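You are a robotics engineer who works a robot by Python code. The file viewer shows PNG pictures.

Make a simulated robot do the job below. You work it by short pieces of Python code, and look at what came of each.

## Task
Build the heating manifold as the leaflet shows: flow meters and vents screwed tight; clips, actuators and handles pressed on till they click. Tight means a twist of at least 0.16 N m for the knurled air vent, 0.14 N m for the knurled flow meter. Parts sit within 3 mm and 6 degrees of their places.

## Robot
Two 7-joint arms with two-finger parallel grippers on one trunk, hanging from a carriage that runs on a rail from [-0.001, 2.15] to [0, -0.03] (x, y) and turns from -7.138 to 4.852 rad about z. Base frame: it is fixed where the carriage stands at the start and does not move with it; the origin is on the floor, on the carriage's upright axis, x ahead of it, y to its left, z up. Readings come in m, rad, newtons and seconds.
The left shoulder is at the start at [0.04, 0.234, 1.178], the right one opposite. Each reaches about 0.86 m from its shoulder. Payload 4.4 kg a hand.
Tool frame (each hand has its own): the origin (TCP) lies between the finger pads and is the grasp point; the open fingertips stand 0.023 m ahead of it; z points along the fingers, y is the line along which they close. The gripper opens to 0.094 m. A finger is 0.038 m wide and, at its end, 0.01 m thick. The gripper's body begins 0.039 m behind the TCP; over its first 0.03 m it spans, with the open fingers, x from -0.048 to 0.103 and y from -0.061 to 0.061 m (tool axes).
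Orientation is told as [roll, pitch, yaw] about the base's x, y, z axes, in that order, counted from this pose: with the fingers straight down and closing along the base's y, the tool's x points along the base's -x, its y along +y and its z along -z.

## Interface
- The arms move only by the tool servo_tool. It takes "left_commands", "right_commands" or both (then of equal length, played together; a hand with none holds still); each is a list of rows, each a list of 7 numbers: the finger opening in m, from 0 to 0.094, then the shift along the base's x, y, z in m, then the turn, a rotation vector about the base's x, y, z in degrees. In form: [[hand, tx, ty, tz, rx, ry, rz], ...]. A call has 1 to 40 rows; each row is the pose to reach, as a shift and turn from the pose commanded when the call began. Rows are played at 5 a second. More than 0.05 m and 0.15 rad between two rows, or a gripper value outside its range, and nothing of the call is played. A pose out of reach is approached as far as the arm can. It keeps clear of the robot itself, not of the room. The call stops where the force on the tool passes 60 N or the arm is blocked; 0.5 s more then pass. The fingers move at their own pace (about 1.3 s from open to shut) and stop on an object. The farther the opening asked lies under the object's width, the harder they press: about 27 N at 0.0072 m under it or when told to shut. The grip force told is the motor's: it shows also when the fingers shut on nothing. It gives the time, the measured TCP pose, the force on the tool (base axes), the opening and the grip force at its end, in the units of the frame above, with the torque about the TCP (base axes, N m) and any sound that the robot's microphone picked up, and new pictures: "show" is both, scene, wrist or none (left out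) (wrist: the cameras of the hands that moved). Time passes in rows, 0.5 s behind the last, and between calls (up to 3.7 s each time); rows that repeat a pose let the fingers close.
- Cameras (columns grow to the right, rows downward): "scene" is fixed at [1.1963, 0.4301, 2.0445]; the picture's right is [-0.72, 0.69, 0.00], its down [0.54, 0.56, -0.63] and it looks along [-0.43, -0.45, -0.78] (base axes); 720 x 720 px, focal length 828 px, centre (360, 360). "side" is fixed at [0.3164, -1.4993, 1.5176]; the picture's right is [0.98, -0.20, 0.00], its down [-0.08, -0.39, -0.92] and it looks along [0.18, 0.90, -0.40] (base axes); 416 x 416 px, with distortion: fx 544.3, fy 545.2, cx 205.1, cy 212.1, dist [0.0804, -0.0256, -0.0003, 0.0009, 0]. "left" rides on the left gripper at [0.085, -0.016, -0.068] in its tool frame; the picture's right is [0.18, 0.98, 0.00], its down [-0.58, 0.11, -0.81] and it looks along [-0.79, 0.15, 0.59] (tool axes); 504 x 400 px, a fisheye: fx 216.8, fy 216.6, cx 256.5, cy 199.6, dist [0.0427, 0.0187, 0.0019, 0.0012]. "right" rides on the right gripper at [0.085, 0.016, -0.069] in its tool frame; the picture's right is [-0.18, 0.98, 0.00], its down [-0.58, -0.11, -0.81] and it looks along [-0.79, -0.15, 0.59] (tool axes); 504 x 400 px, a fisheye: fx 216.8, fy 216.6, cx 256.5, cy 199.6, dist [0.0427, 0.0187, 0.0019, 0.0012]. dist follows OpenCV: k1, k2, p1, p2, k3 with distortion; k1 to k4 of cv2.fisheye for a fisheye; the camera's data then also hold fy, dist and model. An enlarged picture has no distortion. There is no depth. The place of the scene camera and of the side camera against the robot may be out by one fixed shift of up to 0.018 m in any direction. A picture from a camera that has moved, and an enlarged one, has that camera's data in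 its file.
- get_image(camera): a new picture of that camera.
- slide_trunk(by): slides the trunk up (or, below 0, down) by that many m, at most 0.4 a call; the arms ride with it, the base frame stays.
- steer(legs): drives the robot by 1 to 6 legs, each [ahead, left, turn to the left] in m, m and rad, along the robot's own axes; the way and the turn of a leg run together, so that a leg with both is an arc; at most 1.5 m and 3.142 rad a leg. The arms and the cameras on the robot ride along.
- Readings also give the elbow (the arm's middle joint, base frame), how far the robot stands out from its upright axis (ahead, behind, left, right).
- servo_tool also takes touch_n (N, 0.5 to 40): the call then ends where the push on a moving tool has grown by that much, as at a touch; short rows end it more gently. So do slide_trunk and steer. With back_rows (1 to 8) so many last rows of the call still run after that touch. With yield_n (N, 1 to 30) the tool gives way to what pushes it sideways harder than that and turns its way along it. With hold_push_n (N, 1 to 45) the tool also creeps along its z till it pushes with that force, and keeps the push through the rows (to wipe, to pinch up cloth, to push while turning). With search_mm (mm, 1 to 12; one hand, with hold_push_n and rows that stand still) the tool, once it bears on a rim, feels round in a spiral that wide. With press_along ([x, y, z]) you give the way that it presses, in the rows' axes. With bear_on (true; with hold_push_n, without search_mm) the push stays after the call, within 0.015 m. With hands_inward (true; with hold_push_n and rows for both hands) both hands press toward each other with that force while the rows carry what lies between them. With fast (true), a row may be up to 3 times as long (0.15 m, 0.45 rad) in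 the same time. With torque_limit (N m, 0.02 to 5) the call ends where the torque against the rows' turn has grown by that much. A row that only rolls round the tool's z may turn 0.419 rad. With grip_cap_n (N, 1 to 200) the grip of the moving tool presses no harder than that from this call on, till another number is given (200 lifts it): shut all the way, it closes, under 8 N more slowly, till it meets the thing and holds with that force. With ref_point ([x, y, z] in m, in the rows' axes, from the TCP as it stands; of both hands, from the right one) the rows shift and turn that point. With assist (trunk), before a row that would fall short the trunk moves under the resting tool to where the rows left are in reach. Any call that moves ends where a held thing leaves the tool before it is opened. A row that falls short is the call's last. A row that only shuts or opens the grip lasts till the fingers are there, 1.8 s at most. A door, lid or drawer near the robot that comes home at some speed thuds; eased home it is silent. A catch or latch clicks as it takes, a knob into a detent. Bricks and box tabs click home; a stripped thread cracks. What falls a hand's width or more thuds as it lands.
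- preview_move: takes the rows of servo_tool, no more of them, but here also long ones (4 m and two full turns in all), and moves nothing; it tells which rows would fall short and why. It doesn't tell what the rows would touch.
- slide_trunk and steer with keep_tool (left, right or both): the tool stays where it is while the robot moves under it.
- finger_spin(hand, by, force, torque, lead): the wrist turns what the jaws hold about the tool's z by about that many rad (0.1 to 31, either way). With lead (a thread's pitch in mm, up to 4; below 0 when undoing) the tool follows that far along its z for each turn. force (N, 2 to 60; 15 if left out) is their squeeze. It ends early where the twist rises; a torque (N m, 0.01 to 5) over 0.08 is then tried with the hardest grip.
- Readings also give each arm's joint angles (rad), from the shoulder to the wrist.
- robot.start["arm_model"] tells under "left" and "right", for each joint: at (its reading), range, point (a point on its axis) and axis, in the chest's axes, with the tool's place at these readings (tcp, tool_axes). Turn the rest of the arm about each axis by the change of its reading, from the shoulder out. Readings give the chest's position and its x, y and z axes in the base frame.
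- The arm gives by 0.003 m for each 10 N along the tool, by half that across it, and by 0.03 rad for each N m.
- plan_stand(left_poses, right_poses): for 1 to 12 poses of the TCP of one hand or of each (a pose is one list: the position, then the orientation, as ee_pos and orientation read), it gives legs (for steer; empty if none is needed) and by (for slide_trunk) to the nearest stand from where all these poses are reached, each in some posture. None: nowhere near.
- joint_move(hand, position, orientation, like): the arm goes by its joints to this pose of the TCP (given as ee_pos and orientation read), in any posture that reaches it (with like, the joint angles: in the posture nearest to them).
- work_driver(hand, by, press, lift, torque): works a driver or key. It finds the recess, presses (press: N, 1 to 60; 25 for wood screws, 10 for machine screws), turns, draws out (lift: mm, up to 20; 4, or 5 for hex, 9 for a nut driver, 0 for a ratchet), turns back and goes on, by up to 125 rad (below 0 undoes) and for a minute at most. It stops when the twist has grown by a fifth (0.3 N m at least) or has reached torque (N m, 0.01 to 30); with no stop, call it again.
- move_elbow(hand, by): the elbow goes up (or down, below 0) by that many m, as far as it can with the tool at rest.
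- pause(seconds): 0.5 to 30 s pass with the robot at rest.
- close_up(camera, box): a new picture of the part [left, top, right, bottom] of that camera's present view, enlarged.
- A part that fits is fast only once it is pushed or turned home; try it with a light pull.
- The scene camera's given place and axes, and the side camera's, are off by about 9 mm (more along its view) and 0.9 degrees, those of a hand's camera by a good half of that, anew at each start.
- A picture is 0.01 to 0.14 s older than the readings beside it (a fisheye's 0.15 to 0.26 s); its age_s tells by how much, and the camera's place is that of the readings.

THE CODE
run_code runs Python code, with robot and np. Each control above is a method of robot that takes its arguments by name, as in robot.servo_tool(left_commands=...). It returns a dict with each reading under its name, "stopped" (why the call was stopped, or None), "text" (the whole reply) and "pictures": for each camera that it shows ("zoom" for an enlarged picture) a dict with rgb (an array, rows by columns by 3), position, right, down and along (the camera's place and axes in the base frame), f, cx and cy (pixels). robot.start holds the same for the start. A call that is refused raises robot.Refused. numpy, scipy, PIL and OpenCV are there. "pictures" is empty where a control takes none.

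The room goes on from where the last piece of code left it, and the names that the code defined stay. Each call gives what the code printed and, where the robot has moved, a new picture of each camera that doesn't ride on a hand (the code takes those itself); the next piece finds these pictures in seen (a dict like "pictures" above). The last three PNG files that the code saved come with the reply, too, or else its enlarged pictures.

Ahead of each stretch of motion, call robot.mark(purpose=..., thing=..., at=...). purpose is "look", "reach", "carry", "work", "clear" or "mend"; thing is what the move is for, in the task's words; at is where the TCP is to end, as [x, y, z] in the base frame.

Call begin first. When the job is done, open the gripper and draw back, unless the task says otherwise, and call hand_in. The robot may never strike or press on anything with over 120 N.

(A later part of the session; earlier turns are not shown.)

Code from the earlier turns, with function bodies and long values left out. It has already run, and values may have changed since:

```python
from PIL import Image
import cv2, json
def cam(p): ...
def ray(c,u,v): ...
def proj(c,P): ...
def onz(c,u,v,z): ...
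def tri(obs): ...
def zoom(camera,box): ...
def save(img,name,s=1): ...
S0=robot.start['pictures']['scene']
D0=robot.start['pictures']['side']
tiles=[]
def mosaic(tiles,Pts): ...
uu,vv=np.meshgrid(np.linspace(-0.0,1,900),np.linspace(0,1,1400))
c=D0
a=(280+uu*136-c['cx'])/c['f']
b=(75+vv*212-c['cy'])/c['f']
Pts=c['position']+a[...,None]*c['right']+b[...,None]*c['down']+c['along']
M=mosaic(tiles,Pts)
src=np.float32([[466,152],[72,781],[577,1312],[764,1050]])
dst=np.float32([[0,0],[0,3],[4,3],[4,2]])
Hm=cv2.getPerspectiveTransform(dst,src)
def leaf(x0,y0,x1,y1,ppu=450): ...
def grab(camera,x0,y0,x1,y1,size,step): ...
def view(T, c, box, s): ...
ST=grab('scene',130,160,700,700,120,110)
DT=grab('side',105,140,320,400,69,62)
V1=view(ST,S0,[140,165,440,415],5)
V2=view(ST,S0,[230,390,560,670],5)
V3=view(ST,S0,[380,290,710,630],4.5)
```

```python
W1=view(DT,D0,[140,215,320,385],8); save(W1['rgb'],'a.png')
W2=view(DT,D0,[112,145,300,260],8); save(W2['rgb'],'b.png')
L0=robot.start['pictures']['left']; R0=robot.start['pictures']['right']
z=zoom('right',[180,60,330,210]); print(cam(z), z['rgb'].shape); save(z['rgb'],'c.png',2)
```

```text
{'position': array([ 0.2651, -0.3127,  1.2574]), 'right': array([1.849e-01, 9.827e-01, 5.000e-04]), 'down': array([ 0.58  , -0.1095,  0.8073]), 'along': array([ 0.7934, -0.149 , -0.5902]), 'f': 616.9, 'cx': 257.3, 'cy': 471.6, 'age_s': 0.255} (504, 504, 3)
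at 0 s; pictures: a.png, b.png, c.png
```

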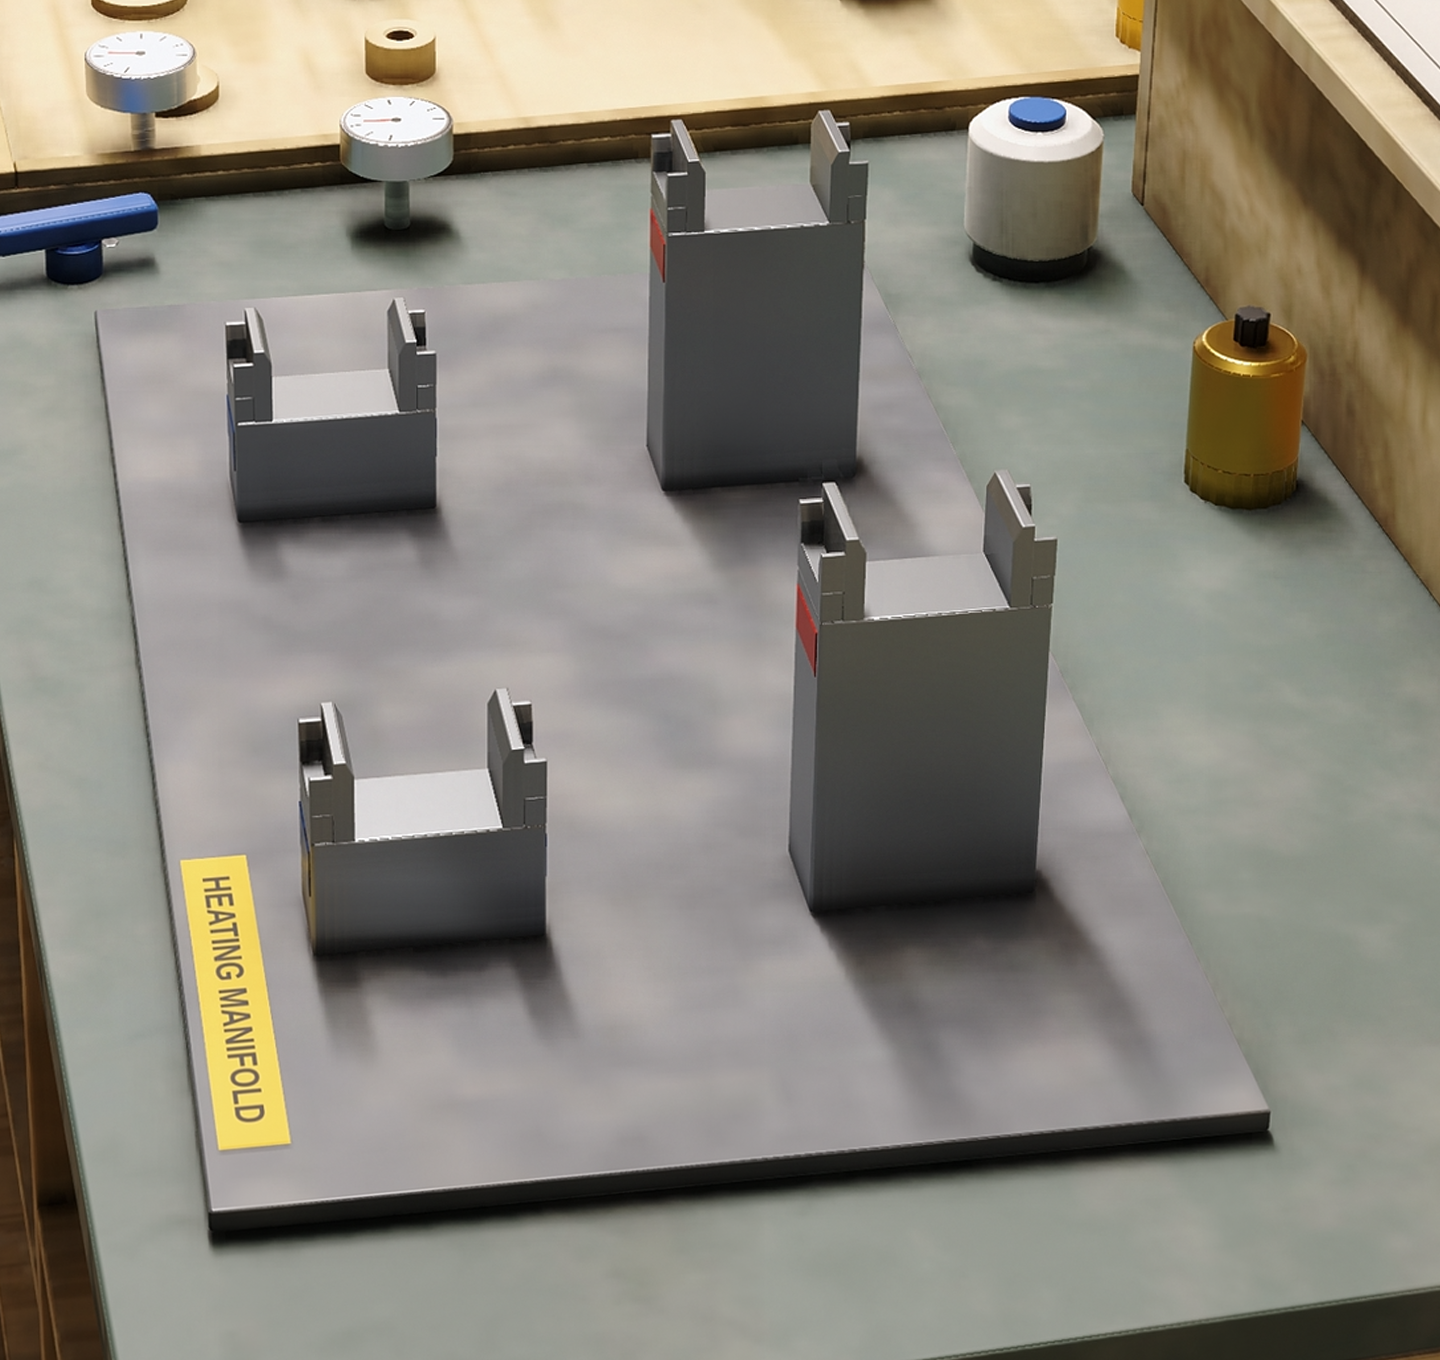

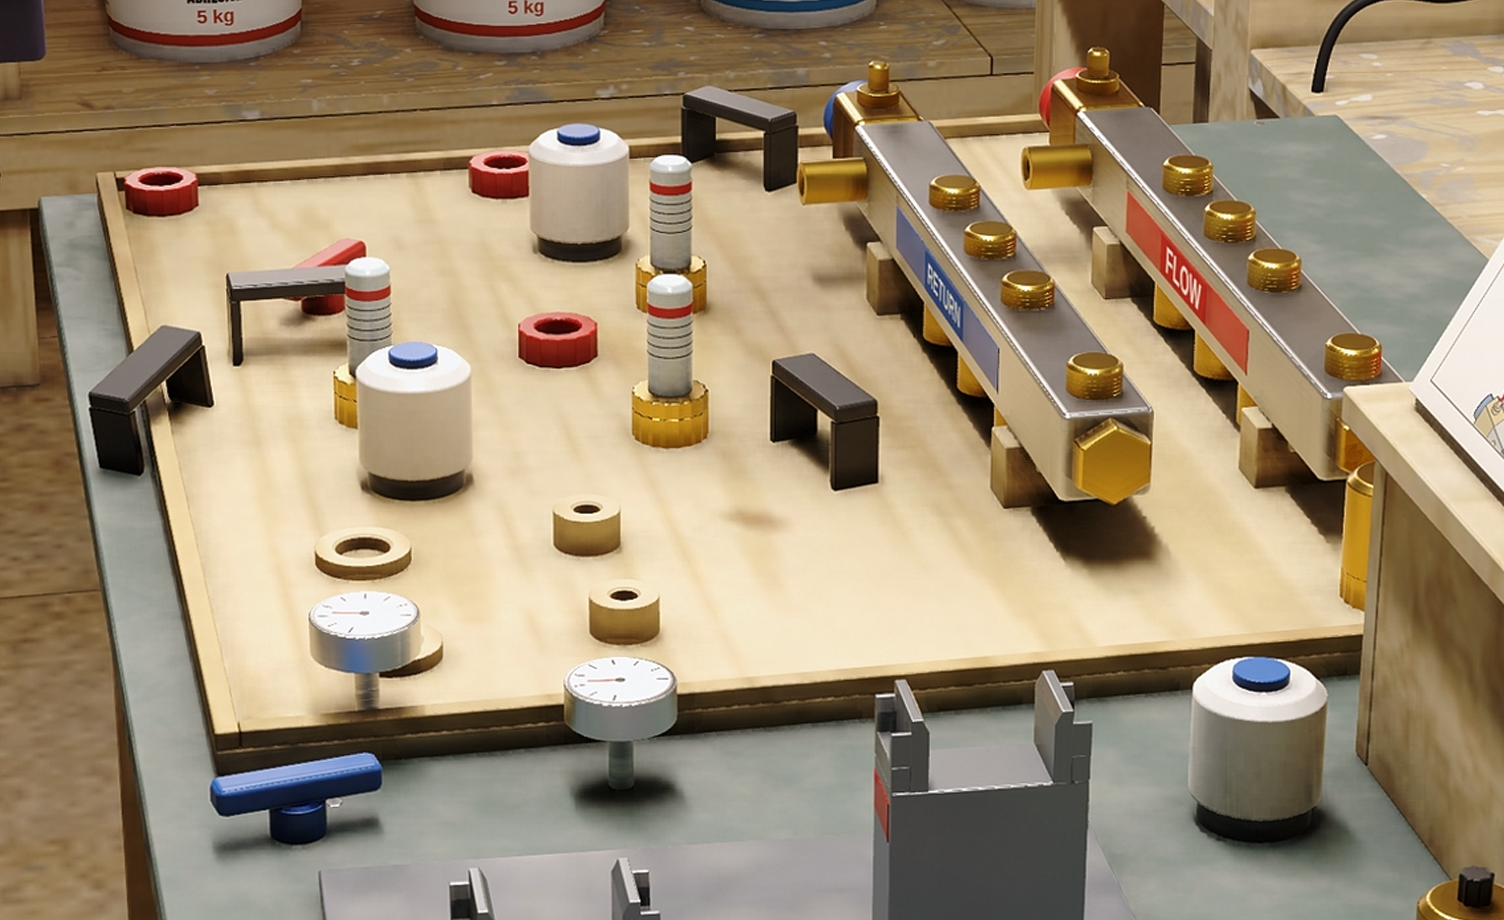

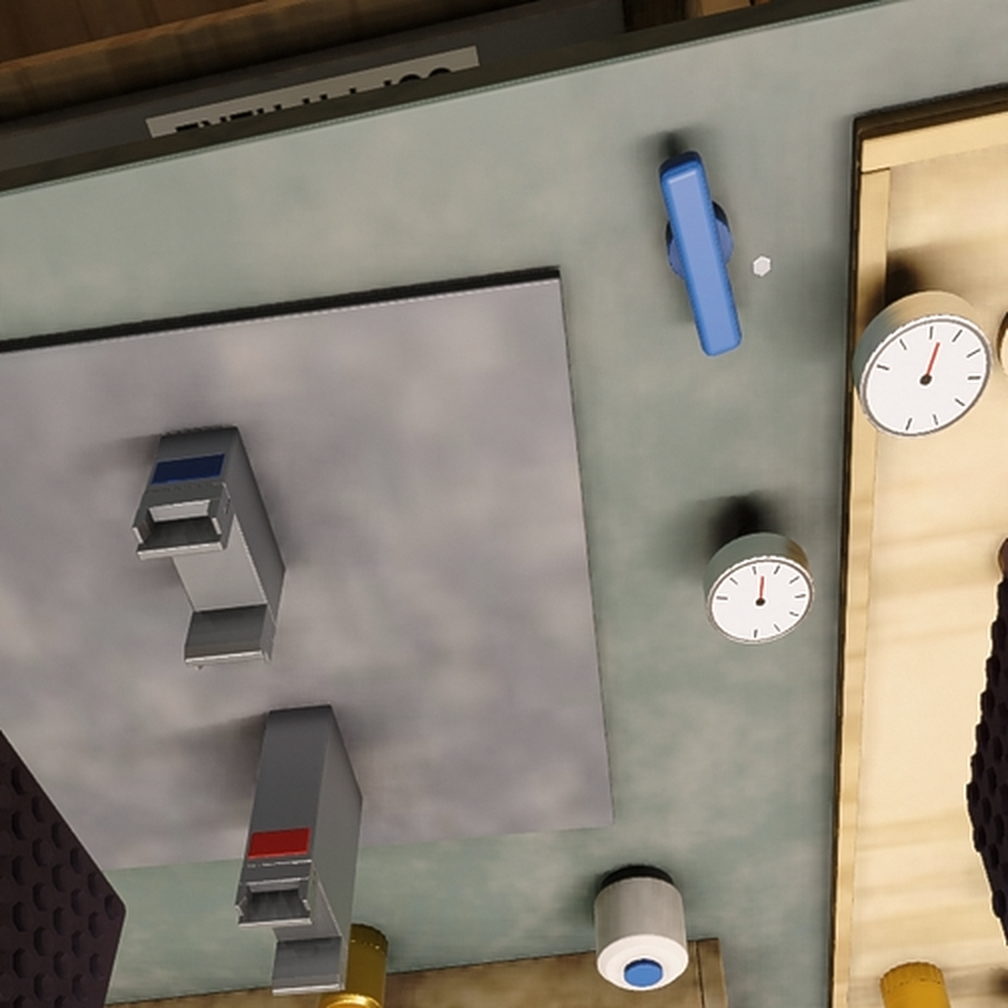

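```python
def grabh(camera,x0,y0,x1,y1,size=84,step=66):
    T=[]
    for y in range(y0,y1,step):
        for x in range(x0,x1,step):
            xx=min(x,504-size);yy=min(y,400-size)
            try: T.append(zoom(camera,[xx,yy,xx+size,yy+size]))
            except Exception as e: print(x,y,str(e)[:80])
    return T
def mosaic(tiles,Pts):
    H,W=Pts.shape[:2]; acc=np.zeros((H,W,3));wt=np.zeros((H,W))
    for t in tiles:
        h,w=t['rgb'].shape[:2]
        sub=Pts[::8,::8].reshape(-1,3); q=proj(t,sub); fr=(sub-t['position'])@t['along']>0
        if not np.any(fr&(q[:,0]>-20)&(q[:,0]<w+20)&(q[:,1]>-20)&(q[:,1]<h+20)): continue
        uv=proj(t,Pts.reshape(-1,3)).reshape(H,W,2).astype(np.float32)
        im=cv2.remap(t['rgb'],uv[...,0],uv[...,1],cv2.INTER_CUBIC)
        m=np.clip(np.minimum(np.minimum(uv[...,0],w-1-uv[...,0]),np.minimum(uv[...,1],h-1-uv[...,1])),0,20)*((Pts-t['position'])@t['along']>0)
        acc+=im*m[...,None];wt+=m
    return (acc/np.maximum(wt,1e-6)[...,None]).astype(np.uint8)
def render(T,v,W,H):
    uu,vv=np.meshgrid(np.arange(W),np.arange(H))
    Pts=v['position']+((uu-v['cx'])/v['f'])[...,None]*v['right']+((vv-v['cy'])/v['f'])[...,None]*v['down']+v['along']
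    v=dict(v); v['rgb']=mosaic(T,Pts); return v
def topview(T,x0,x1,y0,y1,z,ppm):
    # picture right=+y, down=+x (as hand cams), plane z
    p=T[0]['position']; f=ppm*(p[2]-z)
    v=dict(position=p,right=np.array([0,1.,0]),down=np.array([1.,0,0]),along=np.array([0,0,-1.]),f=f,cx=(p[1]-y0)*ppm,cy=(p[0]-x0)*ppm)
    return render(T,v,int((y1-y0)*ppm),int((x1-x0)*ppm))
print(tri([(V1,1138,816),(W1,396,119)]),tri([(V1,610,1005),(W1,1037,111)]))
LT=grabh('left',10,0,480,200); RT=grabh('right',60,50,480,240)
print(len(LT),len(RT))
```

```text
(array([ 0.52297987, -0.25947114,  0.92703223]), [array([-18.6,  11.3]), array([-22.6,  -8.9])]) (array([ 0.71686222, -0.31826903,  0.93715527]), [array([-20.1,   7.9]), array([-22.8,  -4.9])])
32 21
at 0 s; pictures: 118_zoom.png, 119_zoom.png, 120_zoom.png
```

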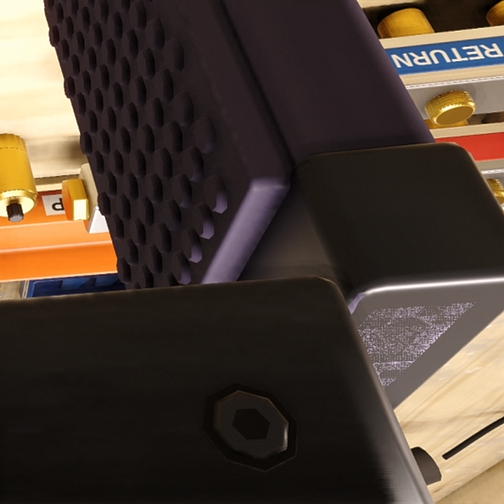

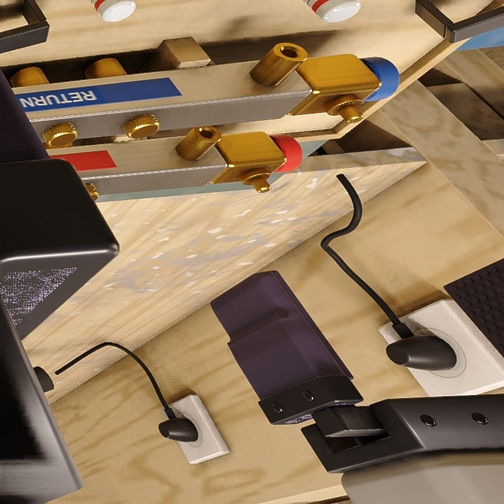

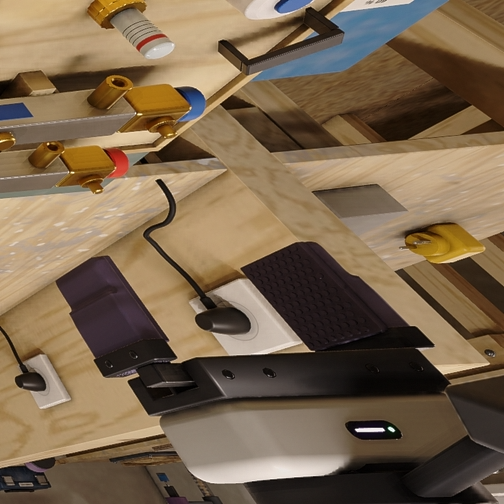

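```python
TL=topview(LT,0.52,0.95,-0.40,0.36,0.92,2300); save(TL['rgb'],'a.png')
TR=topview(RT,0.36,0.80,-0.76,-0.15,0.92,2600); save(TR['rgb'],'b.png')
TR2=topview(RT,0.36,0.92,-0.25,0.40,0.92,2400); save(TR2['rgb'],'c.png')
```

```text
at 0 s; pictures: a.png, b.png, c.png
```

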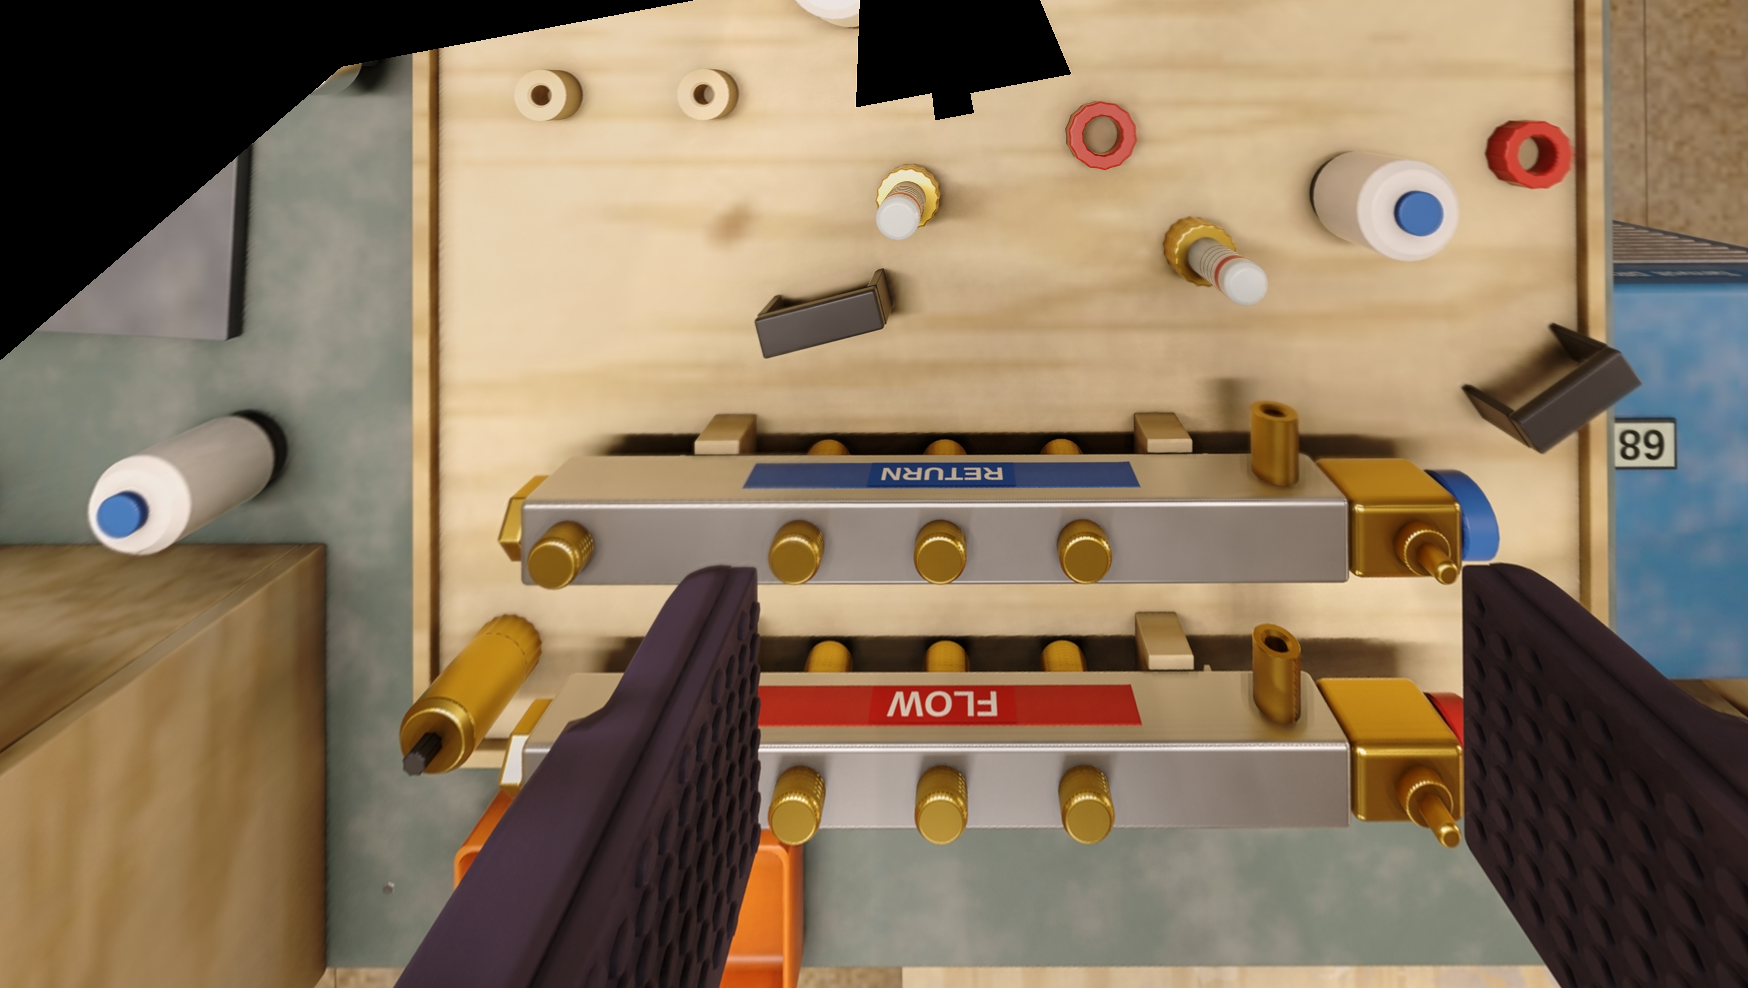

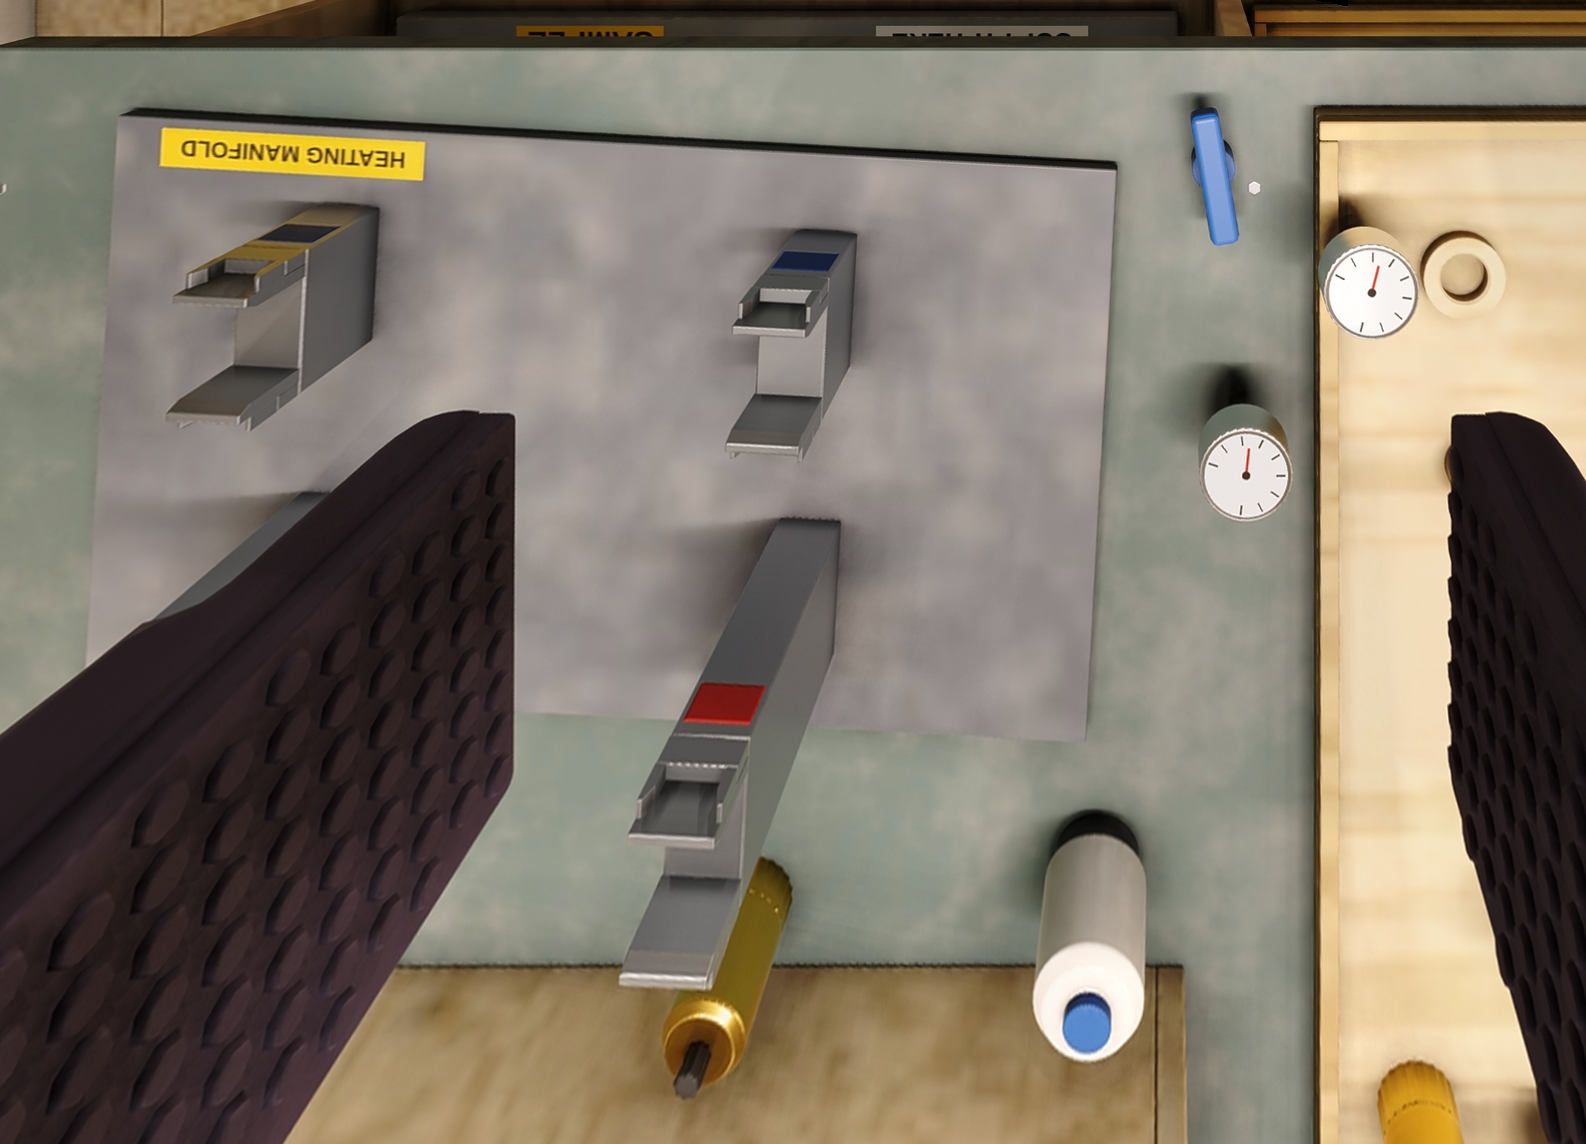

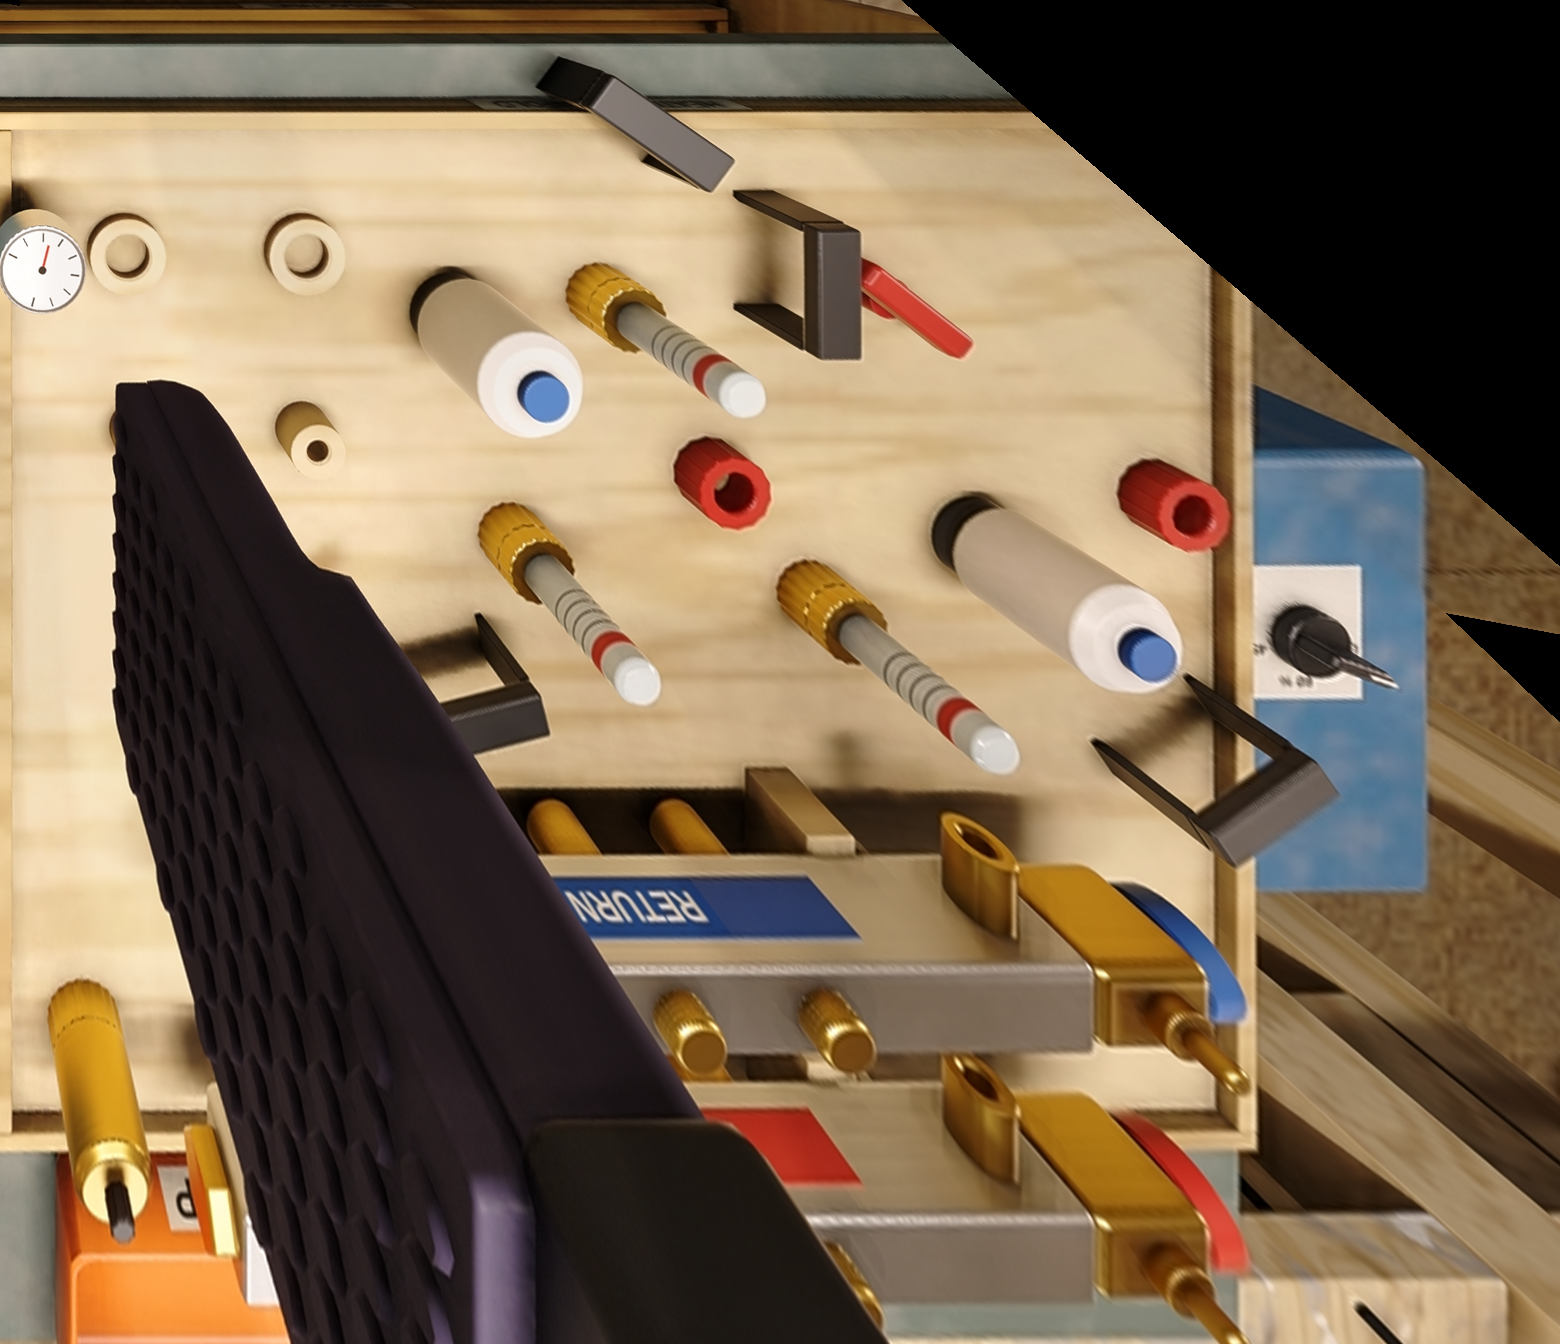

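```python
from scipy.spatial.transform import Rotation as Rot
from scipy.optimize import least_squares
def axes(c): return np.stack([c['right'],c['down'],c['along']],1)
def tag(v,name,c0): v['cam']=name; v['R0']=axes(c0); return v
for v in (V1,V2,V3): tag(v,'scene',S0)
for v in (W1,W2): tag(v,'side',D0)
tag(TL,'left',L0); tag(TR,'right',R0); tag(TR2,'right',R0)
OBS={
'gA':[(V1,1138,816),(W1,396,119),(TR,1246,476)],
'gB':[(V1,1382,753),(W2,364,613),(TR,1372,293)],
'aA':[(V1,610,1005),(W1,1037,111),(TL,119,515),(TR,1087,1027)],
'aB':[(W2,413,353),(TR2,546,399)],
'aC':[(V3,833,1023),(W2,578,132),(TL,1420,214),(TR2,1152,658)],
'h1':[(V1,1300,1026),(W2,624,595),(TL,540,95)],
'h2':[(V2,1011,24),(W2,587,509),(TL,703,94),(TR2,317,451)],
'r1':[(V3,587,807),(W2,558,326),(TL,1102,135),(TR2,734,492)],
'r2':[(V3,1053,1205),(TL,1537,154),(TR2,1194,515)],
'r3':[(V3,1326,927),(W2,161,179)],
'b0':[(V2,556,176),(W2,1095,361),(TL,553,563)],
'b1':[(V2,761,353),(W2,1028,279),(TL,794,558)],
'b2':[(V2,894,465),(W2,990,230),(TL,939,557),(TR2,703,1052)],
'b3':[(V2,1032,582),(W2,955,183),(TL,1086,556),(TR2,853,1052)],
'f0':[(V2,328,361),(W2,1353,343)],
'f1':[(V2,533,547),(W2,1275,257),(TL,794,820)],
'f2':[(V2,665,667),(W2,1230,209),(TL,940,820)],
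'f3':[(V2,803,793),(W2,1188,163),(TL,1087,819)],
'bs':[(V2,1385,869),(W2,879,63),(TL,1446,573),(TR2,1238,1083)],
'fs':[(V2,1156,1108),(W2,1098,50),(TL,1451,838)],
'P1':[(V1,1238,652),(W1,95,311),(TR,1117,169)],
'P2':[(V1,738,987),(TR,1086,741),(TL,226,340)],
'P3':[(V1,93,383),(W1,1270,1110)],
'P4':[(W1,209,1213),(TR,119,116)],
'Y1':[(V1,752,268),(W1,181,860),(TR,425,141)],
'Y2':[(V1,723,287),(W1,246,855),(TR,423,181)],
'Y3':[(V1,591,139),(W1,218,1149),(TR,162,127)],
'Y4':[(V1,561,156),(W1,291,1143),(TR,160,166)],
'vA':[(W1,1253,312),(TR,687,1086)],
'vB':[(V2,209,254),(TL,414,765),(TR2,122,1230)],
}
CAMS=['scene','side','left','right']
COR={c:np.zeros(6) for c in CAMS}
def fix(v,cor=None):
    cor=(cor or COR)[v['cam']]; R=v['R0']; Q=R@Rot.from_rotvec(cor[3:]).as_matrix()@R.T
    w=dict(v); w['position']=v['position']+R@cor[:3]
    for k in ('right','down','along'): w[k]=Q@v[k]
    return w
LEVEL=[['P1','P2','P3','P4','Y1','Y2','Y3','Y4'],['b0','b1','b2','b3','f0','f1','f2','f3'],['r1','r2','r3'],['h1','h2'],['aB','aC'],['bs','fs']]
PT={}
EXTRA=[]
def BA(verbose=True):
    names=list(OBS); idx={n:i for i,n in enumerate(names)}
    x0=np.concatenate([COR[c] for c in CAMS]+[PT[n] if n in PT else tri([(fix(v),a,b) for v,a,b in OBS[n]])[0] for n in names])
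    O=[(idx[n],CAMS.index(o[0]['cam']),o[0]['position'],o[0]['R0'],o[0]['R0'].T@ray(o[0],o[1],o[2])) for n in names for o in OBS[n]]
    pi=np.array([o[0] for o in O]);ci=np.array([o[1] for o in O]);pos=np.array([o[2] for o in O]);RR=np.array([o[3] for o in O]);dd=np.array([o[4] for o in O])
    sig=np.array([[.012]*3+[.012]*3]*2+[[.004]*3+[.007]*3]*2)
    def res(x,raw=False):
        C=x[:24].reshape(4,6);P=x[24:].reshape(-1,3)
        Q=Rot.from_rotvec(C[:,3:]).as_matrix()
        p=pos+np.einsum('nij,nj->ni',RR,C[ci,:3]); d=np.einsum('nij,njk,nk->ni',RR,Q[ci],dd); d/=np.linalg.norm(d,axis=1)[:,None]
        e=P[pi]-p; e=e-d*np.sum(e*d,1)[:,None]
        if raw: return e
        r=[e.ravel()/0.0005,(C/sig).ravel()]
        for g in LEVEL:
            z=np.array([P[idx[n],2] for n in g if n in idx]); r.append((z-z.mean())/0.0003)
        for f in EXTRA: r.append(np.atleast_1d(f(C,{n:P[idx[n]] for n in names})))
        return np.concatenate(r)
    s=least_squares(res,x0,loss='soft_l1',f_scale=2,x_scale=0.001)
    for i,c in enumerate(CAMS): COR[c]=s.x[6*i:6*i+6]
    for n in names: PT[n]=s.x[24+3*idx[n]:27+3*idx[n]]
    e=np.linalg.norm(res(s.x,True),axis=1)*1000
    cov=np.linalg.inv(s.jac.T@s.jac); sd=np.sqrt(np.diag(cov))*1000
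    for c in CAMS: print(c,np.round(COR[c][:3]*1000,1),np.round(np.degrees(COR[c][3:]),2))
    if verbose:
        for n in names: print(n,np.round(PT[n],4),np.round(e[pi==idx[n]],1),'sd',np.round(sd[24+3*idx[n]:27+3*idx[n]],1))
    print('rms',np.sqrt(np.mean(e**2)))
np.set_printoptions(suppress=True,linewidth=160)
BA()
```

```text
scene [-11.8   2.7  11.5] [-0.26 -0.75  1.01]
side [14.9  2.7 -3.5] [-0.27 -0.09 -0.2 ]
left [-2.   0.7 -1.1] [0.43 0.06 0.18]
right [ 3.9 -1.5 -2. ] [ 0.17  0.2  -0.02]
gA [ 0.5405 -0.275   0.919 ] [0.2 0.3 0.1] sd [3.  3.1 3.6]
gB [ 0.4645 -0.2288  0.9281] [0.1 0.2 0.2] sd [2.9 3.  3.5]
aA [ 0.7334 -0.3343  0.9317] [0.1 0.1 0.3 0.2] sd [3.5 3.3 3.6]
aB [ 0.506  -0.0357  0.9415] [0.4 0.2] sd [3.  3.2 3.5]
aC [0.6065 0.2014 0.9417] [0.2 0.3 0.4 0.1] sd [3.4 3.9 3.5]
h1 [ 0.5588 -0.1776  0.9033] [0.4 0.2 0.4] sd [3.  3.1 3.6]
h2 [ 0.5585 -0.1026  0.9033] [0.2 0.1 0.3 0.1] sd [3.  3.1 3.6]
r1 [0.5777 0.0819 0.9021] [0.4 0.2 0.3 0.4] sd [3.2 3.5 3.6]
r2 [0.5869 0.2835 0.9022] [0.3 0.1 0.2] sd [3.5 4.2 3.6]
r3 [0.4378 0.2892 0.9023] [0.3 0.3] sd [3.4 4.2 3.7]
b0 [ 0.7337 -0.1369  0.9593] [0.4 0.5 0.3] sd [3.4 3.2 3.4]
b1 [ 0.7332 -0.0471  0.9586] [0.4 0.8 0.8] sd [3.4 3.3 3.5]
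b2 [0.7328 0.0078 0.9587] [0.4 0.9 0.6 0.1] sd [3.5 3.4 3.5]
b3 [0.7327 0.063  0.9587] [0.3 0.9 0.8 0.1] sd [3.5 3.5 3.5]
f0 [ 0.8285 -0.1372  0.9593] [0.1 0.3] sd [3.8 3.4 3.5]
f1 [ 0.8285 -0.0467  0.9594] [0.7 0.3 0.5] sd [3.8 3.4 3.5]
f2 [0.8282 0.008  0.9595] [0.5 0.2 0.6] sd [3.8 3.5 3.5]
f3 [0.828  0.0631 0.9595] [0.4 0.4 0.5] sd [3.9 3.7 3.5]
bs [0.7327 0.1932 0.9663] [0.2 0.4 0.3 0.3] sd [3.7 4.  3.4]
fs [0.828  0.194  0.9664] [0.1 0.4 0.3] sd [4.  4.1 3.4]
P1 [ 0.4378 -0.3263  0.8875] [0.6 0.2 0.3] sd [3.  3.2 3.7]
P2 [ 0.6774 -0.3387  0.8877] [0.3 0.  0.3] sd [3.3 3.3 3.7]
P3 [ 0.6562 -0.7575  0.8873] [0.7 0.7] sd [4.  4.8 3.7]
P4 [ 0.4161 -0.7462  0.8875] [0.5 0.4] sd [3.7 4.7 3.7]
Y1 [ 0.4264 -0.6171  0.888 ] [0.5 0.6 0.2] sd [3.4 4.1 3.7]
Y2 [ 0.4425 -0.6174  0.888 ] [0.5 0.2 0.4] sd [3.4 4.1 3.7]
Y3 [ 0.4206 -0.727   0.8879] [0.2 0.4 0.1] sd [3.6 4.6 3.7]
Y4 [ 0.4368 -0.7278  0.8879] [0.3 0.2 0.1] sd [3.6 4.6 3.7]
vA [ 0.7504 -0.4802  0.9352] [0.2 0.2] sd [3.7 3.7 3.6]
vB [ 0.8239 -0.2009  0.9441] [0.2 0.1 0.2] sd [3.8 3.3 3.6]
rms 0.379486955180107
at 0 s; pictures: none, as the robot has not moved
```

```python
from PIL import ImageDraw
FLIP=np.diag([-1.,1,-1])
def Rori(o): return Rot.from_euler('xyz',o).as_matrix()@FLIP
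def pose(r,h): return np.array(r[h+'_ee_pos']),Rori(r[h+'_orientation'])
def zt(camera,box):
    z=zoom(camera,box); return tag(z,camera,z)
def look(camera,P,half=None):
    # enlarged picture round point P
    c=robot.get_image(camera=camera)['pictures'][camera]; tag(c,camera,c)
    u,v=proj(fix(c),P); H,W=c['rgb'].shape[:2]
    half=half or W/12
    x=int(np.clip(u-half,0,W-2*half)); y=int(np.clip(v-half,0,H-2*half))
    return zt(camera,[x,y,x+int(2*half),y+int(2*half)])
def draw(v,lines=(),pts=(),s=1,col=(0,255,0)):
    im=Image.fromarray(v['rgb'])
    if s!=1: im=im.resize((int(im.width*s),int(im.height*s)),Image.LANCZOS)
    d=ImageDraw.Draw(im); w=fix(v)
    for L in lines:
        q=(proj(w,np.array(L))+0.5)*s-0.5; d.line([tuple(a) for a in q],fill=col,width=1)
    for P in pts:
        a,b=(proj(w,P)+0.5)*s-0.5; d.line([(a-5,b),(a+5,b)],fill=(255,0,255)); d.line([(a,b-5),(a,b+5)],fill=(255,0,255))
    return np.array(im)
def fingerlines(p,R,op):
    L=[]
    for s in (1,-1):
        q=[[.019,s*op/2,.023],[-.019,s*op/2,.023],[-.019,s*(op/2+.01),.023],[.019,s*(op/2+.01),.023],[.019,s*op/2,.023]]
        L.append([p+R@np.array(a) for a in q])
        for x in (.019,-.019): L.append([p+R@np.array([x,s*op/2,z]) for z in (.023,-.02)])
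    return L
def side_by(ims,name):
    H=max(i.shape[0] for i in ims)
    save(np.concatenate([np.pad(i,((0,H-i.shape[0]),(0,4),(0,0))) for i in ims],1),name)
st=robot.start
FV={}
for h,nm in (('left','a.png'),('right','b.png')):
    p,R=pose(st,h); ims=[]
    for c in ('scene','side'):
        z=look(c,p); FV[h,c]=z; ims.append(draw(z,fingerlines(p,R,st[h+'_opening']),s=900/z['rgb'].shape[0]))
    side_by(ims,nm)
ims=[]
for h,T,c0 in (('left',LT,L0),('right',RT,R0)):
    p,R=pose(st,h)
    v=topview(T,p[0]-0.045,p[0]+0.035,p[1]-0.075,p[1]+0.075,p[2]-0.023,10000); tag(v,h,c0); FV[h,h]=v
    ims.append(draw(v,fingerlines(p,R,st[h+'_opening'])))
save(np.concatenate([i[:790,:1490] for i in ims],0),'c.png')
```

```text
at 0 s; pictures: a.png, b.png, c.png
```

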